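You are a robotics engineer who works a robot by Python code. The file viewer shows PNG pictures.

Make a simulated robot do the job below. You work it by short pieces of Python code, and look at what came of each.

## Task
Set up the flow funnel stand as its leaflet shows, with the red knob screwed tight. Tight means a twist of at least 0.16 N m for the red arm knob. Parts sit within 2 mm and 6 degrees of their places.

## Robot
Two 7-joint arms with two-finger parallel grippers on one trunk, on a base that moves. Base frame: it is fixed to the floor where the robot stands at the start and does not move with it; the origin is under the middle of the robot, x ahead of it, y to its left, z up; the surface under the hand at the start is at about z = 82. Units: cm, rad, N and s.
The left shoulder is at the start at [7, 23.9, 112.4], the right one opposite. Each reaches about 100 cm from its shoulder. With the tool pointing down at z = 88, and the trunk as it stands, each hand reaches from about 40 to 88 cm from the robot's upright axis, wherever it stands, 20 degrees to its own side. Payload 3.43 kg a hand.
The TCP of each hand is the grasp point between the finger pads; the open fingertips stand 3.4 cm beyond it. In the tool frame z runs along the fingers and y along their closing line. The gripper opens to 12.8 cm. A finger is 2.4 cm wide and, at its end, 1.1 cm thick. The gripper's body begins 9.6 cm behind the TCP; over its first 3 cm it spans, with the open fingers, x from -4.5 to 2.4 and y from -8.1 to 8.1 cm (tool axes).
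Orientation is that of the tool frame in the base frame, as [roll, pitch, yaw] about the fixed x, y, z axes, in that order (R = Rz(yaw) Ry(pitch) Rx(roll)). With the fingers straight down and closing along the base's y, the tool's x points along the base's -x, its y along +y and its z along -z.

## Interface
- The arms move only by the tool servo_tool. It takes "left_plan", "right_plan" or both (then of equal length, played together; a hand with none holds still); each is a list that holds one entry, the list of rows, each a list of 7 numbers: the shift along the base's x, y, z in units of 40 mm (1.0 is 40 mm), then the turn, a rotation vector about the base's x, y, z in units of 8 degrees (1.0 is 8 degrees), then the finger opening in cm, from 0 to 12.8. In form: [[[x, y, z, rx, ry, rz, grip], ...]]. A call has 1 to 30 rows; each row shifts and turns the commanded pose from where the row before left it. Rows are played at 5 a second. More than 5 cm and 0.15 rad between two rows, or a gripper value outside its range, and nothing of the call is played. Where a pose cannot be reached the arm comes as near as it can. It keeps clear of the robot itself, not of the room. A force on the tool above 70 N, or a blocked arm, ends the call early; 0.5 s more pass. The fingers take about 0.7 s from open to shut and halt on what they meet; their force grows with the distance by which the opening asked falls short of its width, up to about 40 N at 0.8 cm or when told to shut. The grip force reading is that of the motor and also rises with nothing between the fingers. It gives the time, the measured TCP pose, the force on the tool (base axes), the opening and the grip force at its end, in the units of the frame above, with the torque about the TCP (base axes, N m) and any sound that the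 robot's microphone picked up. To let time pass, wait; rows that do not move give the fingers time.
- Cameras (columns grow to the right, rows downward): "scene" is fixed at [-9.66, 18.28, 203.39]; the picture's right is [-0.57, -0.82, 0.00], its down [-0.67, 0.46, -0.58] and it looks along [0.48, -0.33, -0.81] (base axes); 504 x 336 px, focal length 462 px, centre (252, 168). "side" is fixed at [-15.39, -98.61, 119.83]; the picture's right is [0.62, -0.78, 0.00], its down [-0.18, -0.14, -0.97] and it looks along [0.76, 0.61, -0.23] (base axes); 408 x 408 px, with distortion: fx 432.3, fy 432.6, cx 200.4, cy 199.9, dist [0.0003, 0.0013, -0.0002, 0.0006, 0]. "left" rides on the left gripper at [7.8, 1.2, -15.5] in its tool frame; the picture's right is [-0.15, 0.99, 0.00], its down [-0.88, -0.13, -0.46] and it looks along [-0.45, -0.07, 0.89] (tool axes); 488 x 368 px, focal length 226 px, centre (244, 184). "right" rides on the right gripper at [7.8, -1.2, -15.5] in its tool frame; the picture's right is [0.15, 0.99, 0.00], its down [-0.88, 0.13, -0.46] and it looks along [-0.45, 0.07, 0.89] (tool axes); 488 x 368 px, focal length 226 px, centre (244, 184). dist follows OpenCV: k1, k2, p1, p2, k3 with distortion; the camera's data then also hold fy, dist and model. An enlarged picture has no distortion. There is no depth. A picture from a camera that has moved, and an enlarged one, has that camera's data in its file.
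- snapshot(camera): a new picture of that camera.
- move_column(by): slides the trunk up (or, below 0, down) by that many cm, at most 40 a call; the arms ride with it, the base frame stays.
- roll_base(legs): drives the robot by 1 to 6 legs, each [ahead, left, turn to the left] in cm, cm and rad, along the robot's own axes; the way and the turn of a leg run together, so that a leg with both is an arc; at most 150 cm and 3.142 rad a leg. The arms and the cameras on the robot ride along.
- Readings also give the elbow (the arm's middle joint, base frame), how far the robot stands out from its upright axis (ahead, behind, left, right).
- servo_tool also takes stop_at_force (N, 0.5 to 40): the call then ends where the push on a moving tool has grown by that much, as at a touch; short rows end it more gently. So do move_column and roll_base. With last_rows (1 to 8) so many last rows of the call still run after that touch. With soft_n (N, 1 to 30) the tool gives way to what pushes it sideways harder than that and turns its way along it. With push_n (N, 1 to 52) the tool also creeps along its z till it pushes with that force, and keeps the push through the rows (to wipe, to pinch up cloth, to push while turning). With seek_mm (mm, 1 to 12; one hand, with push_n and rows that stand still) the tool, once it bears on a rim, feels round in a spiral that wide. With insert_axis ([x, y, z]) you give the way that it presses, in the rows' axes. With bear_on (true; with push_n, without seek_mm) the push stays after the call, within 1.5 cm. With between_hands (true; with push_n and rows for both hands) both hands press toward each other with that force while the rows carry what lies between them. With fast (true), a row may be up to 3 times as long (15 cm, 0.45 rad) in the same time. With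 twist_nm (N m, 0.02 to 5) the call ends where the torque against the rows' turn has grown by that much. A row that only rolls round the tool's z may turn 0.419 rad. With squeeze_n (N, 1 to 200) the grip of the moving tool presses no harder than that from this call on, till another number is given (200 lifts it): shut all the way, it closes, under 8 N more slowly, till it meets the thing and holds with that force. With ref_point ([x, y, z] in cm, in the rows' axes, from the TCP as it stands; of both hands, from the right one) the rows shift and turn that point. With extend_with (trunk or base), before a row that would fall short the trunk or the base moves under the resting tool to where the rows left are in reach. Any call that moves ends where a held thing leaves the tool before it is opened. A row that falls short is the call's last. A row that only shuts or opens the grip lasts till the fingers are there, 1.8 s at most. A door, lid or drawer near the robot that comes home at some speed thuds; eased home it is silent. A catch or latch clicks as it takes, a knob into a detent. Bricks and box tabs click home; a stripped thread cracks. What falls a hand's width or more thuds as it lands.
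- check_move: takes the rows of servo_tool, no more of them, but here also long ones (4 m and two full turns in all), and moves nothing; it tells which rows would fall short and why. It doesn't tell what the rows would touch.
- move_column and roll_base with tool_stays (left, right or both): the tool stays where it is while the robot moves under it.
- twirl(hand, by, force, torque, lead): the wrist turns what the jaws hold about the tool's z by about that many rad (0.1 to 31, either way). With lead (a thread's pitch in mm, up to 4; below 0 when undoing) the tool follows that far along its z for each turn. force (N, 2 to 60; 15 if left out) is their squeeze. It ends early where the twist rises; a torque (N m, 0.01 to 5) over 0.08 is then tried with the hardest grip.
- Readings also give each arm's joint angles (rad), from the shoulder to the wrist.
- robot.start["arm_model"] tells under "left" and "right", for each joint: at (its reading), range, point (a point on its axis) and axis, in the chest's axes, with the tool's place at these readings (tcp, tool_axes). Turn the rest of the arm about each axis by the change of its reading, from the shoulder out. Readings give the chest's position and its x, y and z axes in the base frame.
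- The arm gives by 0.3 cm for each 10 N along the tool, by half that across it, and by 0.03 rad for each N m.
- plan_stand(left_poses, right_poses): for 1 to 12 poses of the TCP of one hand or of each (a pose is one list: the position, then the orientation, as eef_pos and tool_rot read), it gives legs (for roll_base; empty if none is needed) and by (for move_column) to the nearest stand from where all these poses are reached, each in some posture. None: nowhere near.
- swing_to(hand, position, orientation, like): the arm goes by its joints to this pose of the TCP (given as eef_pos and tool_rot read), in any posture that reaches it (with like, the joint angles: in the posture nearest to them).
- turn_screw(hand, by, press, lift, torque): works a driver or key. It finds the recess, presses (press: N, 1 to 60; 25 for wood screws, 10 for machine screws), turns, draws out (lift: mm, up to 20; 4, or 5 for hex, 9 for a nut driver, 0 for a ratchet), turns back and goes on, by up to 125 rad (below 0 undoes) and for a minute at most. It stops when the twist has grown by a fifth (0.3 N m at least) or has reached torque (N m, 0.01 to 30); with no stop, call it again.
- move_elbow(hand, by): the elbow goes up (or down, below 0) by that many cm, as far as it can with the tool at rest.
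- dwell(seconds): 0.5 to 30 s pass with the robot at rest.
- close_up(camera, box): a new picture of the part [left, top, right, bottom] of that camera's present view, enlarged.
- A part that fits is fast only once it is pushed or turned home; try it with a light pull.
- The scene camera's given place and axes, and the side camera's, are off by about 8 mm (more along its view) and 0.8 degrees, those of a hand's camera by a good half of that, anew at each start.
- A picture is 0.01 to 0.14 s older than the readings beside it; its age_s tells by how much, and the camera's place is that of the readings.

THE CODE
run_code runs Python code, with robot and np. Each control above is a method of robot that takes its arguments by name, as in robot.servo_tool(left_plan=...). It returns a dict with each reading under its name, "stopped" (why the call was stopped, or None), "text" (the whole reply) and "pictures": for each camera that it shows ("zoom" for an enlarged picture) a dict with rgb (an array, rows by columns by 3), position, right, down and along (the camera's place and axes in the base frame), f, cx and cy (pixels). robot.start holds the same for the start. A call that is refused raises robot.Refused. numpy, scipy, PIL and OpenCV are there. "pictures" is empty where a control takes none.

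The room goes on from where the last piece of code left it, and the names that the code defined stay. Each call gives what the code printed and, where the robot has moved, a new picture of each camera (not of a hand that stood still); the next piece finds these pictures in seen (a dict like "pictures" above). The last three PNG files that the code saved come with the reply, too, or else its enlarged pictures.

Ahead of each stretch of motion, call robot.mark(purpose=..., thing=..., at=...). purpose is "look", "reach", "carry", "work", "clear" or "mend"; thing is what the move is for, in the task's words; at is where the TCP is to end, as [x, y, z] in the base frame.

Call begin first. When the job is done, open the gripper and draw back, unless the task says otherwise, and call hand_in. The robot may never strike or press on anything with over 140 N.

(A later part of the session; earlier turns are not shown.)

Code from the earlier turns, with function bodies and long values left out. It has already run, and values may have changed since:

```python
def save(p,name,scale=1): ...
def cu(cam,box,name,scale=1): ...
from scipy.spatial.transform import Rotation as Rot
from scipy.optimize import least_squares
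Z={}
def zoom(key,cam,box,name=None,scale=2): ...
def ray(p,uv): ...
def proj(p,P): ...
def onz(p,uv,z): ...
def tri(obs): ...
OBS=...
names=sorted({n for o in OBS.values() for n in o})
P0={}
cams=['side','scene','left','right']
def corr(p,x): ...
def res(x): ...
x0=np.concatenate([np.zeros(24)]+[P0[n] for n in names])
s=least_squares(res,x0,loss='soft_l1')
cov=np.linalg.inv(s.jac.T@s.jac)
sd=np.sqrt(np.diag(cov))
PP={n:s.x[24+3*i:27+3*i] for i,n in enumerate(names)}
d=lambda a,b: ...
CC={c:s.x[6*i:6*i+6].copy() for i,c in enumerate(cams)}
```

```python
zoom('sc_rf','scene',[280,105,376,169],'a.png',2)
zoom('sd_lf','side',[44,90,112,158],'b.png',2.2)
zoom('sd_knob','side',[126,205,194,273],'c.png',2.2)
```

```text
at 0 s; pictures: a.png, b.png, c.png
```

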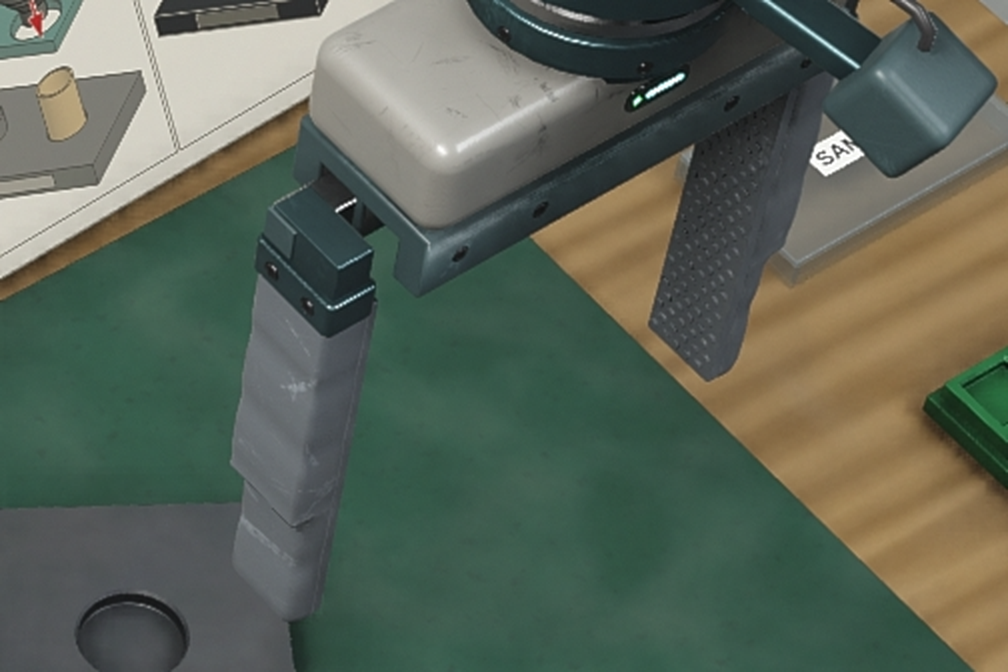

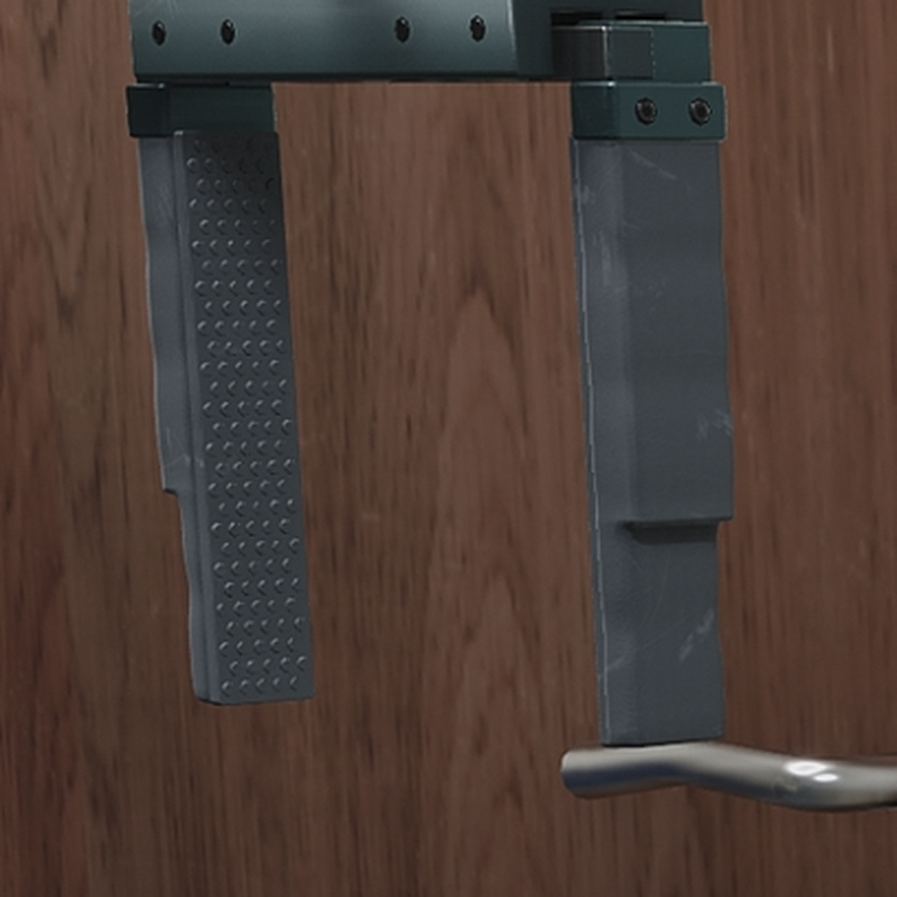

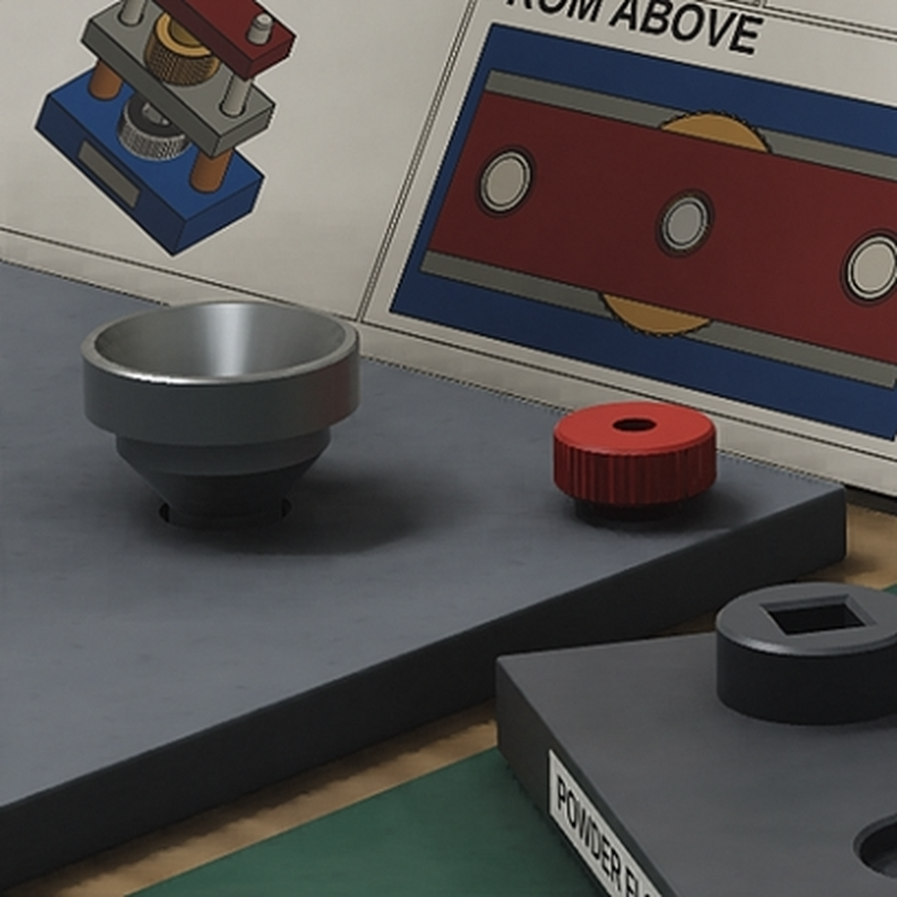

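```python
ST=dict(robot.start)
def pose(st,h): return np.array(st[h+'_eef_pos'],float),Rot.from_euler('xyz',st[h+'_tool_rot']).as_matrix()
def snapst(): return {k:ST[k] for k in ST if k.endswith(('eef_pos','tool_rot','opening'))}
for k in Z: Z[k]['st']=snapst()
def zoom(key,cam,box,name=None,scale=2):
    r=robot.close_up(camera=cam,box=[int(round(b)) for b in box]); p=dict(r['pictures']['zoom']); p['cam']=cam; p['scale']=scale; p['st']=snapst()
    Z[key]=p
    if name: save(p,name,scale)
    return p
def corr(p,x):
    q=dict(p); t=x[:3]; w=x[3:6]
    if p['cam'] in('left','right'):
        _,Rt=pose(p['st'],p['cam']); t=Rt@t; w=Rt@w
    R=Rot.from_rotvec(w).as_matrix()
    q['position']=np.array(p['position'])+t
    for a in ('right','down','along'): q[a]=R@np.array(p[a])
    return q
FOBS=[('r_f1','right',1,-1,(603,186)),('r_f1','right',-1,-1,(607,510)),('r_f2','right',1,1,(317,144)),('r_f2','right',-1,1,(222,432)),
('sd_rf','right',1,1,(121,669)),('sd_rf','right',-1,1,(216,654)),('sd_rf','right',1,-1,(657,754)),
('sc_rf','right',1,-1,(708,381)),('sc_rf','right',-1,-1,(648,325)),
('sd_lf','left',1,1,(219,704)),('sd_lf','left',-1,1,(314,698))]
def BA(verbose=True):
    global CC,PP,FG,names
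    names=sorted({n for o in OBS.values() for n in o})
    def res(x,lab=None):
        r=[]
        C={c:x[6*i:6*i+6] for i,c in enumerate(cams)}; fg=x[24:27]
        P={n:x[27+3*i:30+3*i] for i,n in enumerate(names)}
        for k,o in OBS.items():
            q=corr(Z[k],C[Z[k]['cam']])
            for n,uv in o.items():
                e=(proj(q,P[n])*q['scale']-uv); pxcm=q['f']*q['scale']/np.linalg.norm(P[n]-q['position'])
                r+=list(e/np.hypot(1.0,0.015*pxcm))
                if lab is not None: lab.append((k,n,np.round(e/pxcm*10,2)))
        for k,h,sx,sy,uv in FOBS:
            q=corr(Z[k],C[Z[k]['cam']]); t,R=pose(q['st'],h)
            Pf=t+R@np.array([sx*fg[0],sy*(q['st'][h+'_opening']/2+fg[1]),fg[2]])
            e=(proj(q,Pf)*q['scale']-uv); pxcm=q['f']*q['scale']/np.linalg.norm(Pf-q['position'])
            r+=list(e/np.hypot(1.0,0.025*pxcm))
            if lab is not None: lab.append((k,(sx,sy),np.round(e/pxcm*10,2)))
        for c in cams:
            s=1 if c in('side','scene') else 0.55
            r+=list(C[c][:3]/(0.55*s))+list(C[c][3:]/(np.radians(0.5)*s))
        r+=list((fg-[1.2,0,3.4])/[0.05,0.05,0.05])
        for g in (['B1','B2','B3','B4','rec'],['A1','A2','A3','A4'],['T1','T2']):
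            zs=np.array([P[n][2] for n in g]); r+=list((zs-zs.mean())/0.02)
        return np.array(r)
    for n in names:
        if n not in PP: PP[n]=tri([(corr(Z[k],CC[Z[k]['cam']]),np.array(o[n])/Z[k]['scale']) for k,o in OBS.items() if n in o])[0]
    x0=np.concatenate([CC[c] for c in cams]+[[1.2,0,3.4]]+[PP[n] for n in names])
    s=least_squares(res,x0,loss='soft_l1')
    sd=np.sqrt(np.diag(np.linalg.inv(s.jac.T@s.jac)))
    CC={c:s.x[6*i:6*i+6].copy() for i,c in enumerate(cams)}; FG=s.x[24:27]
    PP.update({n:s.x[27+3*i:30+3*i] for i,n in enumerate(names)})
    if verbose:
        for i,c in enumerate(cams): print(c,CC[c][:3],np.degrees(CC[c][3:]),'sd',sd[6*i:6*i+3],np.degrees(sd[6*i+3:6*i+6]))
        print('fg',FG)
        for i,n in enumerate(names): print(n,PP[n],sd[27+3*i:30+3*i])
        lab=[];res(s.x,lab); print([l for l in lab if np.abs(l[2]).max()>0.45])
BA()
def cz(k): return corr(Z[k],CC[Z[k]['cam']])
print(repr(Z['r_f1']['right'].tolist()), ST['right_tool_rot'])
```

```text
side [ 0.322 -0.08   0.302] [ 0.003 -0.224  0.049] sd [0.286 0.166 0.169] [0.057 0.121 0.07 ]
scene [ 0.186 -0.375 -0.354] [-0.736  0.073 -0.135] sd [0.29  0.379 0.39 ] [0.128 0.132 0.091]
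left [-0.049  0.25  -0.16 ] [ 0.009 -0.097  0.128] sd [0.13  0.177 0.102] [0.135 0.167 0.083]
right [-0.856  0.112  0.218] [-0.04  -0.067  0.164] sd [0.053 0.036 0.105] [0.093 0.136 0.064]
fg [1.181 0.147 3.399]
A1 [45.049  6.065 85.565] [0.084 0.177 0.115]
A2 [44.952 -6.087 85.561] [0.075 0.134 0.114]
A3 [50.283 -6.164 85.559] [0.088 0.131 0.114]
A4 [50.323  6.045 85.559] [0.097 0.174 0.116]
B1 [ 55.665 -31.217  84.134] [0.093 0.056 0.122]
B2 [ 47.139 -44.67   84.125] [0.065 0.043 0.121]
B3 [ 55.553 -49.998  84.136] [0.091 0.06  0.124]
B4 [ 64.044 -36.465  84.116] [0.119 0.049 0.125]
M1 [ 68.092 -30.644  82.124] [0.139 0.062 0.143]
T1 [ 68.419 -28.64   83.521] [0.14  0.064 0.136]
T2 [68.645 12.24  83.516] [0.168 0.192 0.137]
ab [47.707  4.483 87.198] [0.089 0.17  0.113]
boss [ 57.987 -36.807  85.529] [0.098 0.045 0.124]
cup [55.995  4.804 87.929] [0.111 0.166 0.111]
fun [ 59.528 -20.154  87.018] [0.108 0.083 0.118]
knob [ 64.741 -26.343  85.286] [0.124 0.066 0.127]
rec [ 53.874 -43.305  84.122] [0.085 0.045 0.123]
tip [60.756  4.891 96.41 ] [0.125 0.161 0.091]
[('sd_base', 'B3', array([-0.06,  0.61])), ('sc_base', 'B1', array([0.55, 0.05])), ('sc_base', 'T1', array([-0.5,  0. ])), ('sd_rf', (-1, 1), array([ 0.04, -0.74])), ('sd_rf', (1, -1), array([-0.19,  0.56]))]
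[-0.1488, 0.9888, 0.001] [3.139, -0.002, -3.141]
at 0 s; pictures: none, as the robot has not moved
```

```python
zoom('l_f1','left',[125,150,205,210],'a.png',2)
zoom('l_f2','left',[290,128,370,188],'b.png',2)
zoom('l_post','left',[222,95,302,160],'c.png',2)
```

```text
at 0 s; pictures: a.png, b.png, c.png
```

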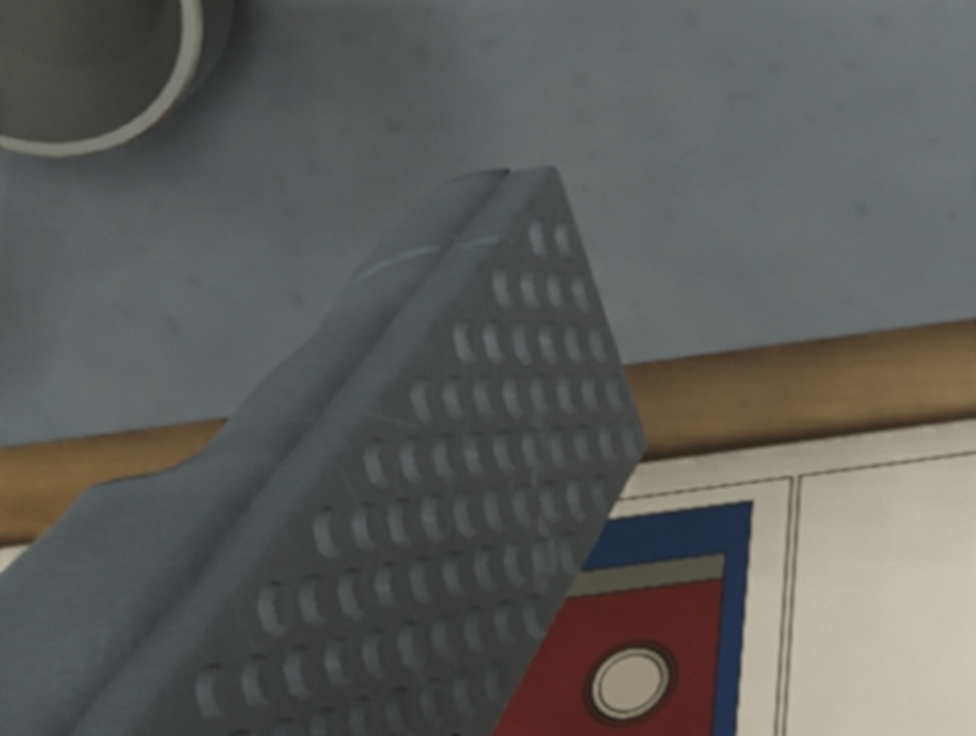

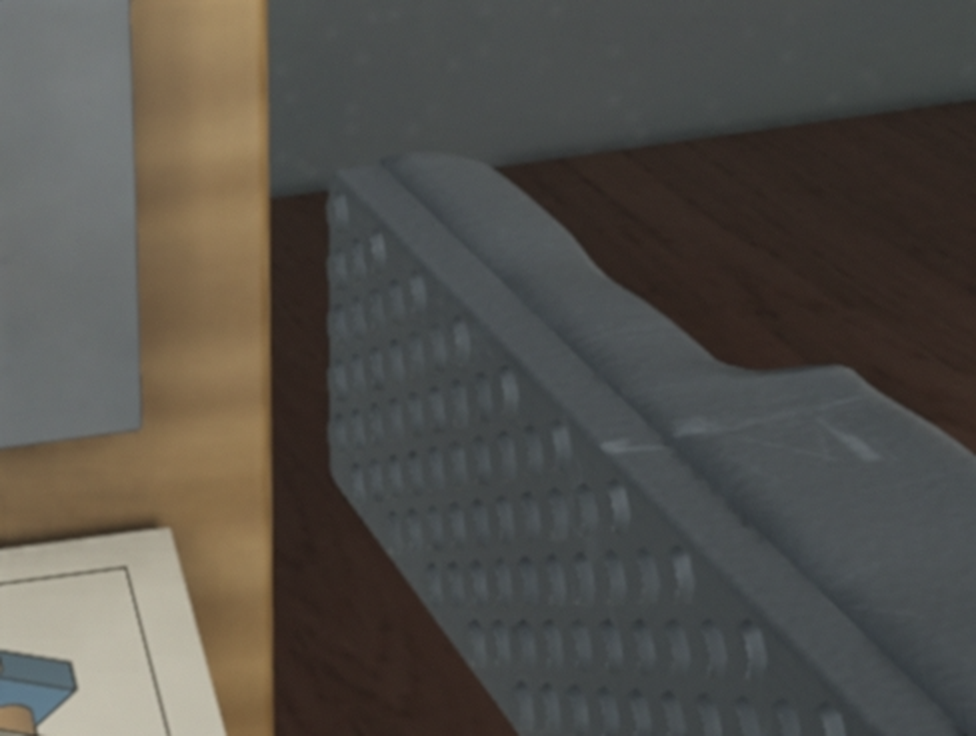

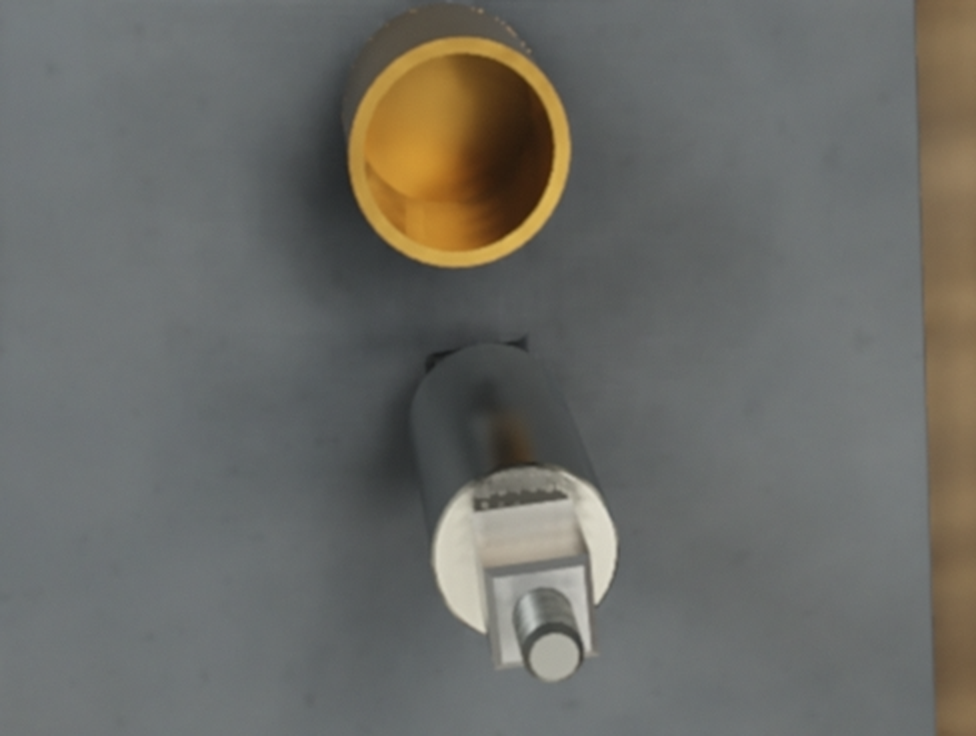

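```python
FOBS+=[('l_f1','left',1,-1,(555,166)),('l_f1','left',-1,-1,(645,448)),('l_f2','left',1,1,(335,171)),('l_f2','left',-1,1,(331,472))]
OBS['l_post']=dict(cup=(459,152),tip=(553,657))
OBS['sd_knob']=dict(fun=(220,339),knob=(634,424),T1=(845,487),B1=(496,659))
BA()
def onplane(k,uv,P):
    # hit on the upright plane through P facing the camera -> (sideways offset, z)
    q=cz(k);o,d=ray(q,np.array(uv)/q['scale']); n=np.array(P)-o; n[2]=0; n/=np.linalg.norm(n)
    X=o+d*((np.array(P)-o)@n)/(d@n); return np.array([(X-P)@np.array([n[1],-n[0],0]),X[2]])
def Zon(k,uv,z): q=cz(k); return onz(q,np.array(uv)/q['scale'],z)
print('post')
for uv in [(598,100),(630,100),(578,153),(655,152),(570,252),(676,251),(586,512),(689,510),(602,568),(679,567)]: print(uv,onplane('sd_parts',uv,PP['tip']))
print('cup')
for uv in [(418,445),(545,441),(427,610),(554,606)]: print(uv,onplane('sd_parts',uv,PP['cup']))
print('fun')
for uv in [(81,340),(358,338),(84,408),(358,402),(117,447),(330,443),(168,505),(283,503),(160,512),(291,508)]: print(uv,onplane('sd_knob',uv,PP['fun']))
print('knob')
for uv in [(553,430),(717,430),(554,483),(717,483),(575,510),(690,510)]: print(uv,onplane('sd_knob',uv,PP['knob']))
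print('arm',onplane('sd_parts',(365,757),PP['A2']),onplane('sd_parts',(134,545),PP['ab']),onplane('sd_parts',(270,543),PP['ab']))
print('rails',[Zon('l_parts',uv,84.6) for uv in [(545,50),(569,46),(564,263),(586,260)]])
print('ring',[Zon('l_parts',uv,85.56) for uv in [(237,195),(372,195),(303,119),(310,272)]])
print('armsq',[Zon('l_parts',uv,PP['ab'][2]) for uv in [(515,134),(560,126),(565,179),(520,186)]])
print('rec',[Zon('r_base',uv,84.12) for uv in [(344,330),(484,330),(414,267),(414,393)]])
print('bosssq',[Zon('r_base',uv,PP['boss'][2]) for uv in [(643,491),(689,529),(643,570),(596,531)]])
print('postsq',[Zon('l_post',uv,94.8) for uv in [(484,569),(589,554),(599,655),(495,670)]])
```

```text
side [ 0.397 -0.028  0.306] [ 0.015 -0.194  0.057] sd [0.203 0.12  0.151] [0.053 0.12  0.057]
scene [ 0.221 -0.497 -0.442] [-0.704  0.072 -0.12 ] sd [0.275 0.311 0.225] [0.126 0.135 0.085]
left [ 0.244  0.129 -0.136] [-0.136 -0.479  0.136] sd [0.076 0.048 0.081] [0.118 0.159 0.073]
right [-0.89   0.087  0.292] [-0.107 -0.06   0.121] sd [0.05  0.033 0.093] [0.082 0.133 0.054]
fg [1.173 0.116 3.397]
A1 [45.04   6.042 85.586] [0.059 0.056 0.075]
A2 [44.947 -6.097 85.579] [0.055 0.044 0.073]
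A3 [50.267 -6.178 85.578] [0.056 0.044 0.073]
A4 [50.302  6.024 85.579] [0.061 0.056 0.076]
B1 [ 55.642 -31.186  84.132] [0.065 0.039 0.085]
B2 [ 47.143 -44.641  84.13 ] [0.058 0.04  0.086]
B3 [ 55.551 -49.956  84.137] [0.076 0.054 0.089]
B4 [ 64.018 -36.445  84.121] [0.081 0.044 0.089]
M1 [ 68.069 -30.638  82.139] [0.092 0.053 0.106]
T1 [ 68.407 -28.66   83.51 ] [0.084 0.044 0.095]
T2 [68.657 12.243 83.513] [0.093 0.097 0.095]
ab [47.69   4.456 87.222] [0.056 0.053 0.077]
boss [ 57.972 -36.783  85.525] [0.07  0.037 0.09 ]
cup [55.952  4.772 87.953] [0.055 0.05  0.075]
fun [ 59.502 -20.155  87.057] [0.06  0.035 0.078]
knob [ 64.716 -26.35   85.287] [0.072 0.04  0.087]
rec [ 53.867 -43.275  84.126] [0.068 0.042 0.088]
tip [60.723  4.849 96.421] [0.045 0.038 0.07 ]
[('sd_base', 'B3', array([-0.15,  0.62])), ('sd_base', 'T1', array([0.27, 0.46])), ('sd_base', 'M1', array([ 0.49, -0.27])), ('l_base', 'boss', array([0.13, 0.47])), ('l_base', 'M1', array([ 0.07, -0.59])), ('sc_parts', 'T2', array([-0.63, -0.16])), ('l_parts', 'T2', array([-0.57, -0.33])), ('sd_rf', (1, 1), array([ 0.57, -0.3 ])), ('sd_rf', (-1, 1), array([ 0.19, -0.69])), ('sd_rf', (1, -1), array([-0.3 ,  0.52])), ('l_f1', (-1, -1), array([-0.1 , -0.73]))]
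post
(598, 100) [-0.4   96.205]
(630, 100) [ 0.402 96.165]
(578, 153) [-0.982 94.83 ]
(655, 152) [ 0.956 94.757]
(570, 252) [-1.336 92.211]
(676, 251) [ 1.344 92.084]
(586, 512) [-1.34  85.165]
(689, 510) [ 1.298 85.029]
(602, 568) [-1.02 83.6 ]
(679, 567) [ 0.956 83.478]
cup
(418, 445) [-1.528 88.03 ]
(545, 441) [ 1.591 87.898]
(427, 610) [-1.59  83.643]
(554, 606) [ 1.553 83.477]
fun
(81, 340) [-2.681 87.175]
(358, 338) [ 2.7   86.998]
(84, 408) [-2.669 85.783]
(358, 402) [ 2.67  85.681]
(117, 447) [-2.056 84.956]
(330, 443) [ 2.102 84.858]
(168, 505) [-1.101 83.715]
(283, 503) [ 1.149 83.656]
(160, 512) [-1.261 83.578]
(291, 508) [ 1.303 83.545]
knob
(553, 430) [-1.594 85.193]
(717, 430) [ 1.634 85.133]
(554, 483) [-1.591 84.097]
(717, 483) [ 1.625 84.035]
(575, 510) [-1.185 83.529]
(690, 510) [ 1.086 83.484]
arm [-0.034 84.722] [-1.547 87.323] [ 1.562 87.069]
rails [array([44.688,  5.096, 84.6  ]), array([44.696,  5.862, 84.6  ]), array([50.809,  4.927, 84.6  ]), array([50.829,  5.684, 84.6  ])]
ring [array([47.206, -5.418, 85.56 ]), array([47.862, -1.063, 85.56 ]), array([45.461, -2.796, 85.56 ]), array([49.775, -3.585, 85.56 ])]
armsq [array([46.971,  3.773, 87.222]), array([46.968,  5.164, 87.222]), array([48.393,  5.138, 87.222]), array([48.372,  3.724, 87.222])]
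rec [array([ 54.107, -45.012,  84.12 ]), array([ 53.597, -41.54 ,  84.12 ]), array([ 52.148, -43.499,  84.12 ]), array([ 55.618, -43.045,  84.12 ])]
bosssq [array([ 56.821, -36.988,  85.525]), array([ 57.763, -35.606,  85.525]), array([ 59.164, -36.538,  85.525]), array([ 58.169, -37.957,  85.525])]
postsq [array([60.   ,  4.178, 94.8  ]), array([60.005,  5.544, 94.8  ]), array([61.395,  5.544, 94.8  ]), array([61.397,  4.165, 94.8  ])]
at 0 s; pictures: none, as the robot has not moved
```

```python
R0=np.diag([-1.,1,-1])
def Rpsi(psi): return Rot.from_euler('z',psi,degrees=True).as_matrix()@R0
def psi_of(R):
    v=Rot.from_matrix(R@R0.T).as_euler('ZYX',degrees=True); return v
def curve(pts,rad=6):
    pts=[np.array(p,float) for p in pts]; out=[pts[0]]
    for i in range(1,len(pts)-1):
        a,b,c=pts[i-1],pts[i],pts[i+1]
        la=np.linalg.norm(b-a);lc=np.linalg.norm(c-b)
        r=rad[i-1] if hasattr(rad,'__len__') else rad
        r=r if hasattr(r,'__len__') else (r,r)
        ra=min(r[0],la*(1 if i==1 else .5)); rc=min(r[1],lc*(1 if i==len(pts)-2 else .5))
        s=b+(a-b)/la*ra; e=b+(c-b)/lc*rc
        for t in np.linspace(0,1,20): out.append((1-t)**2*s+2*t*(1-t)*b+t*t*e)
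    out.append(pts[-1]); out=np.array(out)
    L=np.r_[0,np.cumsum(np.linalg.norm(np.diff(out,axis=0),axis=1))]
    return out,L
def prof(n):
    k=min(3,max(1,n//3)); w=np.minimum(1,np.minimum(np.arange(1,n+1),np.arange(n,0,-1))/(k+1)); return np.r_[0,np.cumsum(w)/w.sum()]
def mkrows(h,pts,R1,g1,g0=None,n=None,v=4.0,rad=6,rw=(0,1),gw=(0,1),start=None):
    p0,Ra=pose(ST,h) if start is None else start
    if R1 is None: R1=Ra
    out,L=curve([p0]+list(pts),rad)
    w=Rot.from_matrix(R1@Ra.T).as_rotvec(); g0=g1 if g0 is None else g0
    def build(n):
        s=prof(n); P=np.stack([np.interp(s*L[-1],L,out[:,i]) for i in range(3)],1)
        u=np.clip((s-rw[0])/(rw[1]-rw[0]),0,1); g=g0+(g1-g0)*np.clip((s-gw[0])/(gw[1]-gw[0]),0,1)
        return np.c_[np.diff(P,axis=0)/4,np.outer(np.diff(u),w)/np.radians(8),g[1:]]
    if n is None:
        for n in range(1,31):
            r=build(n)
            if np.linalg.norm(r[:,:3],axis=1).max()*4<=v and np.linalg.norm(r[:,3:6],axis=1).max()<=1.03: break
    return build(n).tolist()
def upd(r,h='right',quiet=False):
    for k in r:
        if k not in('pictures',): ST[k]=r[k]
    if not quiet:
        p,R=pose(ST,h)
        print('t',r.get('time_s'),'pos',p,'psi/tilt',psi_of(R),'F',r.get(h+'_force'),'M',r.get(h+'_moment'),'open',r.get(h+'_opening'),'gf',r.get(h+'_grip_force'),'stopped',r.get('stopped'))
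        ex=[l for l in r['text'].split('\n') if not l.startswith(('left_','right_','time_s','trunk','robot x','stands out','chest'))]
        if ex: print('   ',ex)
    return r
def chk(h,poses):
    p,R=pose(ST,h); rows=[]
    for P,psi in poses:
        R1=Rpsi(psi); rows.append(list((np.array(P)-p)/4)+list(Rot.from_matrix(R1@R.T).as_rotvec()/np.radians(8))+[6]); p=np.array(P);R=R1
    r=robot.check_move(**{h+'_plan':[[[float(x) for x in q] for q in rows]]}); print(r['text'])
chk('left',[([50,30,112],0)])
chk('left',[([55,-20,100],-20),([58,-30,100],-32)])
rr=mkrows('right',[[55.95,4.77,106],[55.95,4.77,96]],Rpsi(0),5.5,12.8,rad=[(14,8)])
n=len(rr); print(n)
ll=mkrows('left',[[50,31,112]],None,12.8,n=11)+[[0,0,0,0,0,0,12.8]]*(n-11)
print(robot.check_move(left_plan=[ll],right_plan=[rr])['text'])
print(robot.plan_stand(right_poses=[list(P)+list(Rot.from_matrix(Rpsi(a)).as_euler('xyz')) for P,a in [([55.95,4.77,88.8],0),([60.7,4.85,104],0),([47.7,3.5,87.5],-90),([58,-36.8,104],-122),([64.7,-26.3,87.3],-90)]])['text'])
```

```text
every row is in reach
left hand would fall short: row 2 (row 2: joint 2 at its end (1 is at the shoulder); short by 2.7 cm and 0.052 rad; no clear posture reaches the last pose from here; it does with the base 0.0 cm ahead and -10.0 to the left; it does with the tool turned by [-0.14, -0.227, 0.0] rad about the base axes; with extend_with the robot looks for a place from which the rows are in reach)
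18
right hand would fall short: row 11, 12, 13, 14, 15, 16 (row 11: joint 1, 2 at its end (1 is at the shoulder); short by 3.7 cm and 0.0 rad; the last pose is in reach with the trunk moved by 15.0 cm; with extend_with the robot looks for a place from which the rows are in reach)
legs: [[0.0, 0.0, 0.262]]
by: 10.0
at 0 s; pictures: scene, side
```

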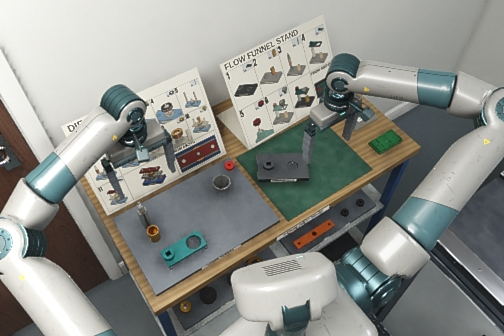

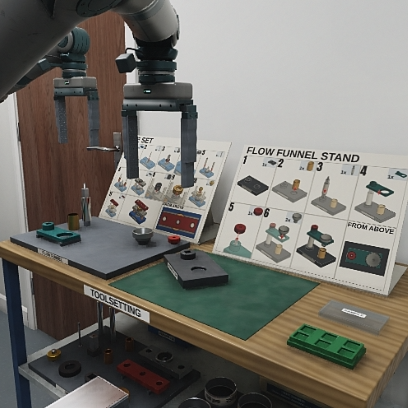

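```python
zoom('sc_right','scene',[252,168,504,336],'a.png',2)
zoom('r_floor','right',[0,0,488,368],'b.png',2)
AM=robot.start['arm_model']
def fk(h,q):
    m=AM[h]; T=np.eye(4); pts=[]
    for i in range(7):
        a=np.array(m['axis'][i]);a=a/np.linalg.norm(a);p=np.array(m['point'][i])
        pts.append(T[:3,:3]@p+T[:3,3])
        R=Rot.from_rotvec(a*(q[i]-m['at'][i])).as_matrix();A=np.eye(4);A[:3,:3]=R;A[:3,3]=p-R@p;T=T@A
    return T[:3,:3]@np.array(m['tcp'])+T[:3,3],T[:3,:3]@np.array(m['tool_axes']).T,pts
def ik(h,P,R,q0,chest):
    rg=np.array(AM[h]['range']); mid=rg.mean(1); half=(rg[:,1]-rg[:,0])/2
    def f(q):
        p,Rq,_=fk(h,q); return np.r_[(p+chest-P),Rot.from_matrix(Rq@R.T).as_rotvec()*30,0.02*(q-q0),0.05*((q-mid)/half)**5]
    s=least_squares(f,np.clip(q0,rg[:,0]+1e-3,rg[:,1]-1e-3),bounds=(rg[:,0],rg[:,1])); return s.x,np.linalg.norm(s.fun[:6])
seq=[([55.95,4.77,88.8],0),([53.9,-43.3,89],-32),([60.7,4.85,96],0),([58,-36.8,101],-32),([47.7,3.5,87.5],90),([57.5,-37.6,101],58),([64.7,-26.3,87.3],30),([58,-36.8,102],0),([59.5,-20.2,89],0),([53.9,-43.3,102],-32)]
for by in (-22,-28):
    q=np.array(AM['left']['at']); print(by)
    for P,a in seq:
        q,e=ik('left',np.array(P),Rpsi(a),q,np.array([.3,by,112.4])); print(P,a,q,round(e,2),fk('left',q)[2][3]+[.3,by,112.4])
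```

```text
-22
[55.95, 4.77, 88.8] 0 [ 1.649  0.868 -1.683  1.944 -1.541  1.507 -2.07 ] 0.0 [ 37.007  32.709 114.457]
[53.9, -43.3, 89] -32 [ 1.643 -0.213 -1.671  1.287 -1.467  1.482 -2.209] 0.0 [ 47.998 -10.106 115.247]
[60.7, 4.85, 96] 0 [ 1.853  0.786 -1.796  1.757 -1.378  1.515 -2.199] 0.0 [ 38.331  30.183 120.835]
[58, -36.8, 101] -32 [ 1.882 -0.084 -1.695  1.286 -1.228  1.521 -2.358] 0.0 [ 47.361  -4.704 125.177]
[47.7, 3.5, 87.5] 90 [ 1.726  0.925 -1.815  2.216 -1.565  1.422 -0.292] 0.0 [ 34.987  34.43  116.076]
[57.5, -37.6, 101] 58 [ 1.885 -0.101 -1.696  1.281 -1.223  1.518 -0.777] 0.0 [ 47.21   -5.399 125.266]
[64.7, -26.3, 87.3] 30 [ 1.671  0.107 -1.787  1.333 -1.42   1.399 -1.416] 0.0 [ 49.683   3.534 116.182]
[58, -36.8, 102] 0 [ 1.911 -0.088 -1.713  1.276 -1.193  1.514 -1.813] 0.0 [ 46.97   -4.839 126.289]
[59.5, -20.2, 89] 0 [ 1.737  0.286 -1.809  1.649 -1.421  1.372 -1.813] 0.0 [ 48.43   11.157 118.748]
[53.9, -43.3, 102] -32 [ 1.9   -0.222 -1.659  1.219 -1.211  1.537 -2.28 ] 0.0 [ 45.822 -10.461 125.582]
-28
[55.95, 4.77, 88.8] 0 [ 1.644  0.981 -1.676  1.92  -1.546  1.519 -2.205] 0.0 [ 33.391  29.909 114.07 ]
[53.9, -43.3, 89] -32 [ 1.667 -0.068 -1.696  1.475 -1.459  1.452 -2.171] 0.0 [ 49.261 -10.    116.238]
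[60.7, 4.85, 96] 0 [ 1.859  0.886 -1.806  1.733 -1.392  1.537 -2.32 ] 0.0 [ 35.423  27.31  120.156]
[58, -36.8, 101] -32 [ 1.897  0.058 -1.712  1.446 -1.228  1.499 -2.348] 0.0 [ 47.692  -4.617 125.907]
[47.7, 3.5, 87.5] 90 [ 1.728  1.067 -1.814  2.196 -1.568  1.444 -0.451] 0.0 [ 30.189  32.109 115.343]
[57.5, -37.6, 101] 58 [ 1.903  0.042 -1.715  1.445 -1.222  1.493 -0.764] 0.0 [ 47.606  -5.304 126.11 ]
[64.7, -26.3, 87.3] 30 [ 1.683  0.238 -1.8    1.445 -1.432  1.388 -1.437] 0.0 [ 49.087   3.152 116.583]
[58, -36.8, 102] 0 [ 1.93   0.054 -1.733  1.437 -1.193  1.489 -1.804] 0.0 [ 47.257  -4.772 127.149]
[59.5, -20.2, 89] 0 [ 1.743  0.417 -1.818  1.729 -1.437  1.376 -1.862] 0.0 [ 46.876  10.575 118.697]
[53.9, -43.3, 102] -32 [ 1.92  -0.073 -1.679  1.412 -1.202  1.501 -2.247] 0.0 [ 46.907 -10.233 126.756]
at 0 s; pictures: a.png, b.png
```

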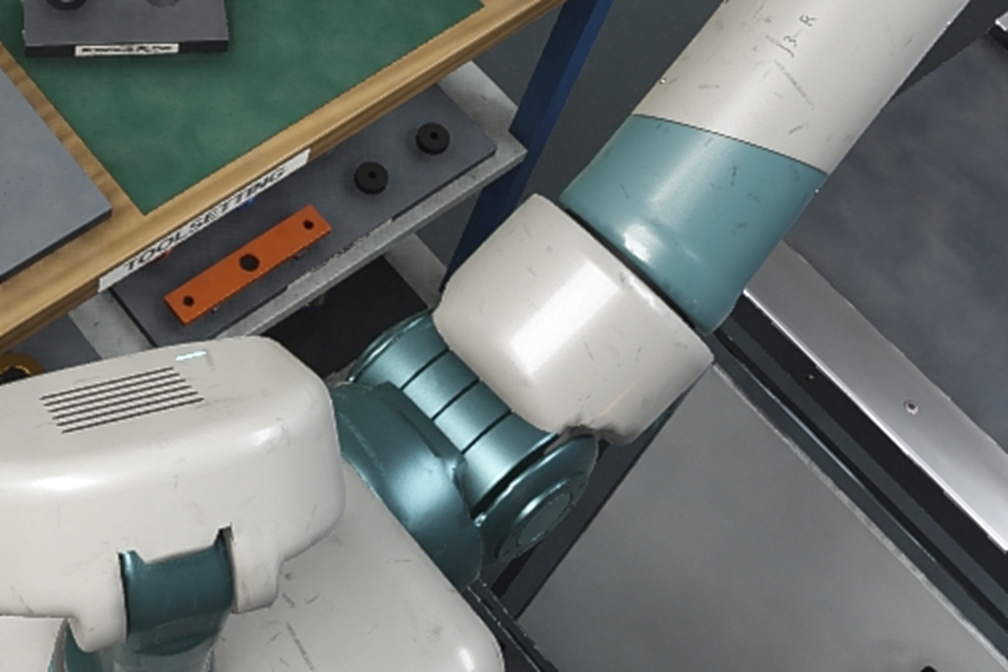

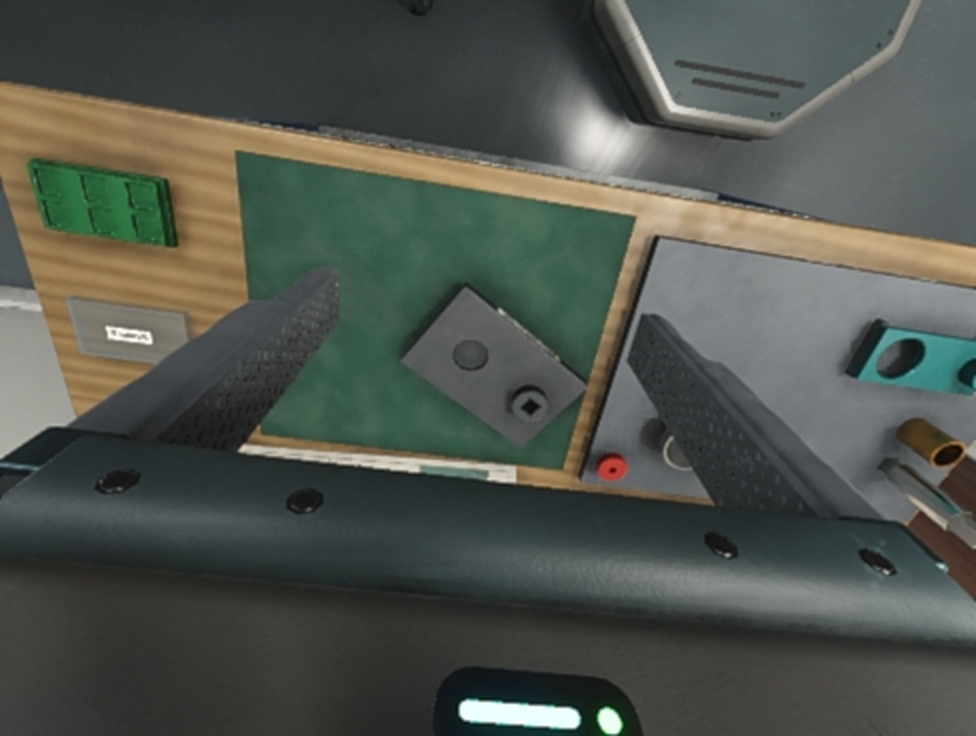

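```python
print('caster',Zon('r_floor',(418,10),2))
print('robot base',[Zon('r_floor',uv,22) for uv in [(597,10),(662,122),(770,135),(885,65)]])
for z in (50,60,70,80,90): print(z,[Zon('sc_right',uv,z)[:2] for uv in [(716,365),(1008,650),(520,620),(480,590),(560,670),(745,290),(1008,545)]])
print('table edge',Zon('r_floor',(300,132),82),Zon('r_floor',(800,215),82))
zoom('sd_cart','side',[0,280,200,408],'a.png',2)
zoom('sc_all','scene',[0,0,504,336],'b.png',2)
zoom('r_cast','right',[170,0,330,90],'c.png',2)
```

```text
caster [ 13.114 -62.639   2.   ]
robot base [array([ 11.954, -27.802,  22.   ]), array([ 27.305, -10.545,  22.   ]), array([26.331, 11.612, 22.   ]), array([12.022, 28.077, 22.   ])]
50 [array([ 10.994, -76.51 ]), array([-20.061, -77.285]), array([  4.41 , -45.932]), array([  8.107, -44.925]), array([ -0.373, -45.778]), array([ 14.656, -84.373]), array([-14.456, -84.575])]
60 [array([  9.658, -70.345]), array([-19.367, -71.069]), array([  3.504, -41.766]), array([  6.96 , -40.825]), array([ -0.966, -41.623]), array([ 13.081, -77.694]), array([-14.128, -77.882])]
70 [array([  8.322, -64.18 ]), array([-18.672, -64.854]), array([  2.599, -37.6  ]), array([  5.813, -36.725]), array([ -1.558, -37.467]), array([ 11.505, -71.015]), array([-13.8 , -71.19])]
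80 [array([  6.986, -58.015]), array([-17.978, -58.638]), array([  1.693, -33.435]), array([  4.665, -32.625]), array([ -2.151, -33.311]), array([  9.93 , -64.336]), array([-13.472, -64.498])]
90 [array([  5.65, -51.85]), array([-17.283, -52.422]), array([  0.788, -29.269]), array([  3.518, -28.525]), array([ -2.744, -29.156]), array([  8.355, -57.656]), array([-13.144, -57.806])]
table edge [ 36.843 -59.663  82.   ] [ 36.98  -16.144  82.   ]
at 0 s; pictures: a.png, b.png, c.png
```

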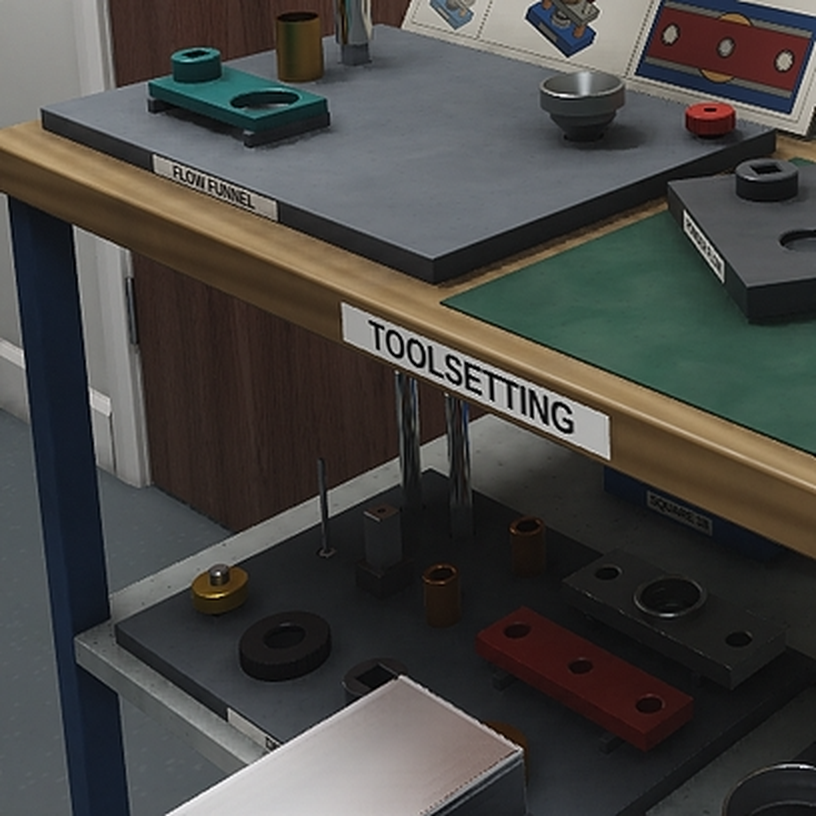

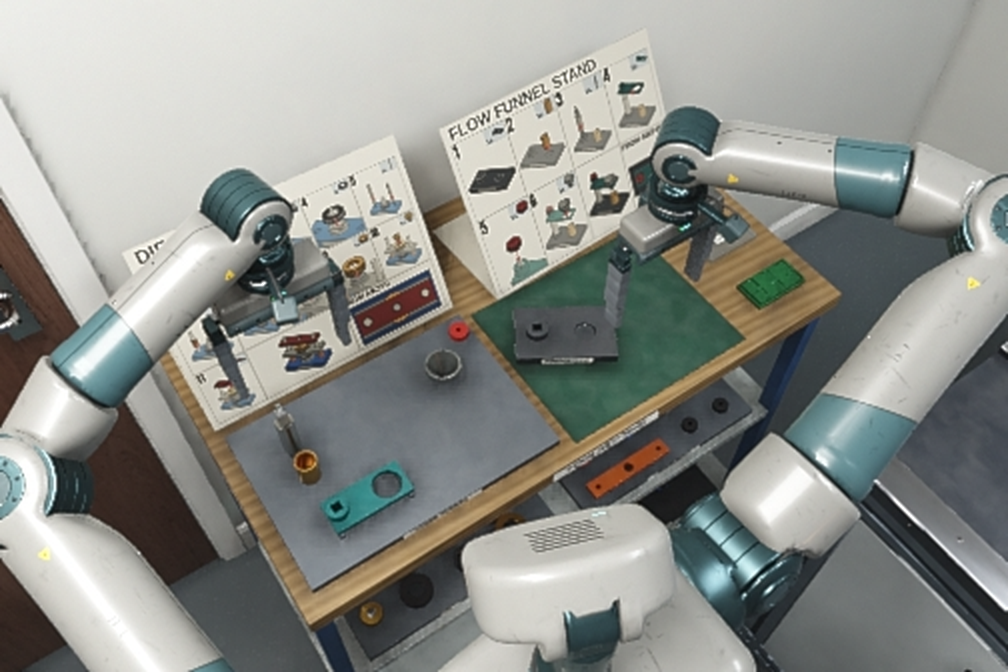

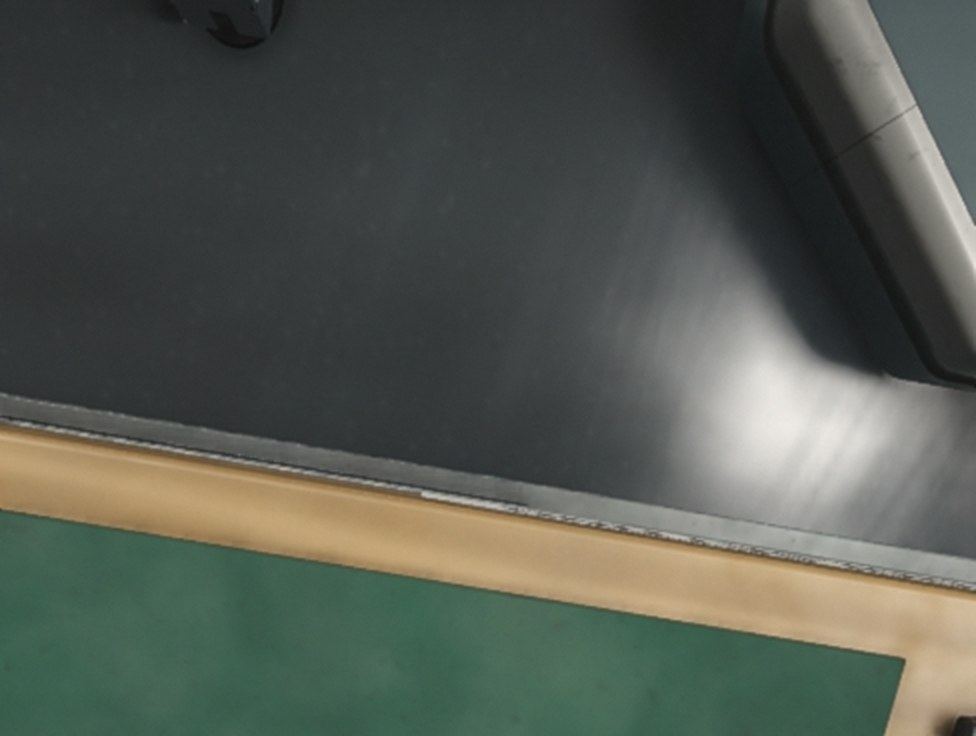

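```python
for z in (75,80,85,90): print(z,Zon('sd_cart',(403,675),z),Zon('sd_cart',(170,814),z),Zon('sd_cart',(522,748),z),Zon('sc_right',(745,290),z))
def chk2(h,poses,off):
    p,R=pose(ST,h); rows=[]
    for P,psi in poses:
        P=np.array(P)+off;R1=Rpsi(psi); rows.append(list((P-p)/4)+list(Rot.from_matrix(R1@R.T).as_rotvec()/np.radians(8))+[6]); p=P;R=R1
    r=robot.check_move(**{h+'_plan':[[[float(x) for x in q] for q in rows]]}); print(r['text'])
off=np.array([0,21,0])
chk2('left',[([55.95,4.77,100],0),([55.95,4.77,88.8],0),([55.95,4.77,96],0),([53.9,-43.3,96],-10),([53.9,-43.3,88.5],-10),([53.9,-43.3,103],-10),([60.7,4.85,103],0),([60.7,4.85,96],0),([58,-36.8,103],-32),([58,-36.8,96],-32)],off)
chk2('left',[([47.7,3.5,100],90),([47.7,3.5,87.5],90),([57.5,-37.6,103],58),([57.5,-37.6,95],58),([64.7,-26.3,87.3],30),([58,-36.8,102],58),([59.5,-20.2,89],30),([53.9,-43.3,104],58),([53.9,-45,96],58)],off)
```

```text
75 [ 24.412 -45.498  75.   ] [ 13.862 -45.41   75.   ] [ 24.394 -52.717  75.   ] [ 10.718 -67.675  75.   ]
80 [ 20.047 -51.385  80.   ] [ 10.666 -51.306  80.   ] [ 20.031 -57.804  80.   ] [  9.93  -64.336  80.   ]
85 [ 15.682 -57.271  85.   ] [  7.469 -57.203  85.   ] [ 15.668 -62.891  85.   ] [  9.142 -60.996  85.   ]
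90 [ 11.317 -63.158  90.   ] [  4.273 -63.099  90.   ] [ 11.305 -67.978  90.   ] [  8.355 -57.656  90.   ]
every row is in reach
every row is in reach
at 0 s; pictures: scene, side
```

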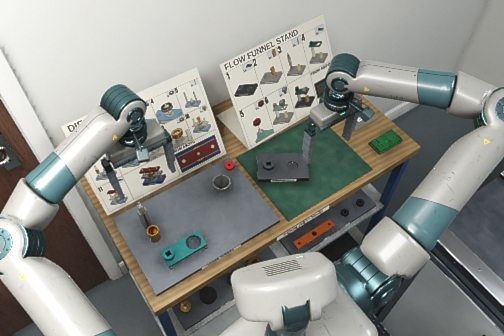

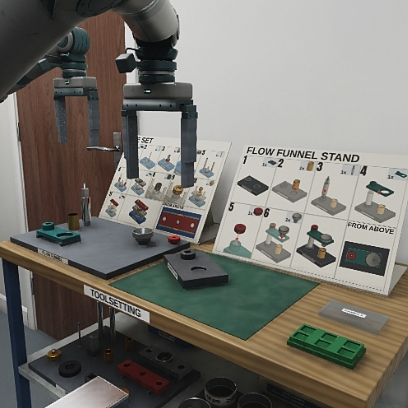

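```python
robot.mark(purpose='reach',thing='brass cup',at=[55.95,4.77,88.9])
r=upd(robot.roll_base(legs=[[0,-21,0]],tool_stays='left'),'left')
print(r['text'])
```

```text
t 4.8 pos [ 57.28   1.62 111.34] psi/tilt [-0.034  0.172  0.091] F [-0.2, -0.8, -0.3] M [-0.01, -0.02, -0.02] open 12.84 gf 0.1 stopped None
time_s: 4.8
left_eef_pos: [57.28, 1.62, 111.34]
left_tool_rot: [3.14, -0.003, 3.141]
left_force: [-0.2, -0.8, -0.3]
left_moment: [-0.01, -0.02, -0.02]
left_opening: 12.84
left_grip_force: 0.1
left_joint angles: [1.78, 0.695, -1.241, 1.735, -1.318, 1.995, -2.019]
left_elbow: [41.1, 27.77, 120.3]
right_eef_pos: [41.82, -64.6, 108.6]
right_tool_rot: [3.137, -0.002, -3.141]
right_force: [-0.3, 0.6, 1.0]
right_moment: [-0.04, 0.01, 0.02]
right_opening: 12.77
right_grip_force: 0.1
right_joint angles: [-0.113, 2.082, 0.337, 2.107, -1.031, 1.475, -2.515]
right_elbow: [12.32, -82.04, 133.54]
trunk travel left (down, up): [-60.3, 33.7]
robot x, y, heading: [0.11, -21.17, 0.001]
stands out: [62.8, 29.9, 57.1, 69.7]
chest position: [0.28, -21.39, 112.35]
chest axes: [[1.0, 0.0, -0.0032], [0.0, 1.0, 0.0009], [0.0032, -0.0009, 1.0]]
at 5 s; pictures: scene, right, side
```

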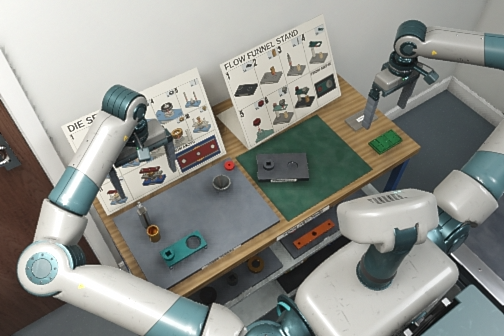

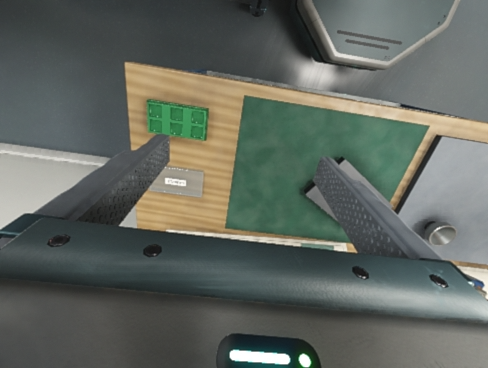

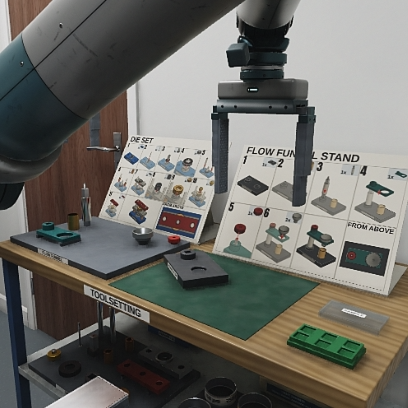

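```python
G=12.8
def go(pts,psi=None,g=None,kw={},**k):
    global G
    g=G if g is None else g
    R1=None if psi is None else (Rpsi(psi) if np.isscalar(psi) else psi)
    rows=mkrows('left',pts,R1,g,G,**k); G=g
    return upd(robot.servo_tool(left_plan=[rows],**kw),'left')
def camnow(cam):
    p=dict(robot.snapshot(camera=cam)['pictures'][cam]); p['cam']=cam; p['st']=snapst(); p['scale']=1; return p
def zat(key,cam,P,w=None,name=None,scale=2):
    p=corr(camnow(cam),CC[cam]); uv=proj(p,P); H,W=p['rgb'].shape[:2]
    w=W/6 if w is None else w; h=w*H/W
    l=np.clip(uv[0]-w/2,0,W-w); t=np.clip(uv[1]-h/2,0,H-h)
    return zoom(key,cam,[l,t,l+w,t+h],name,scale)
r=go([[55.95,4.77,102],[55.95,4.77,94]],0,5.0,v=3.5)
zat('l2_cup','left',PP['cup'],120,'a.png')
zat('l2_arm','left',[47.6,0,85.6],240,'b.png')
zat('sd2','side',[57,4.8,90],None,'c.png',2.2)
```

```text
t 7.6 pos [56.05  5.03 93.99] psi/tilt [0.034 0.057 0.206] F [-0.4, -0.1, 0.3] M [0.02, 0.0, -0.02] open 5.0 gf 0.1 stopped None
    ["left joints allow a turn about the tool's z of: [0.873, -5.061]"]
at 8 s; pictures: scene, left, side, a.png, b.png, c.png
```

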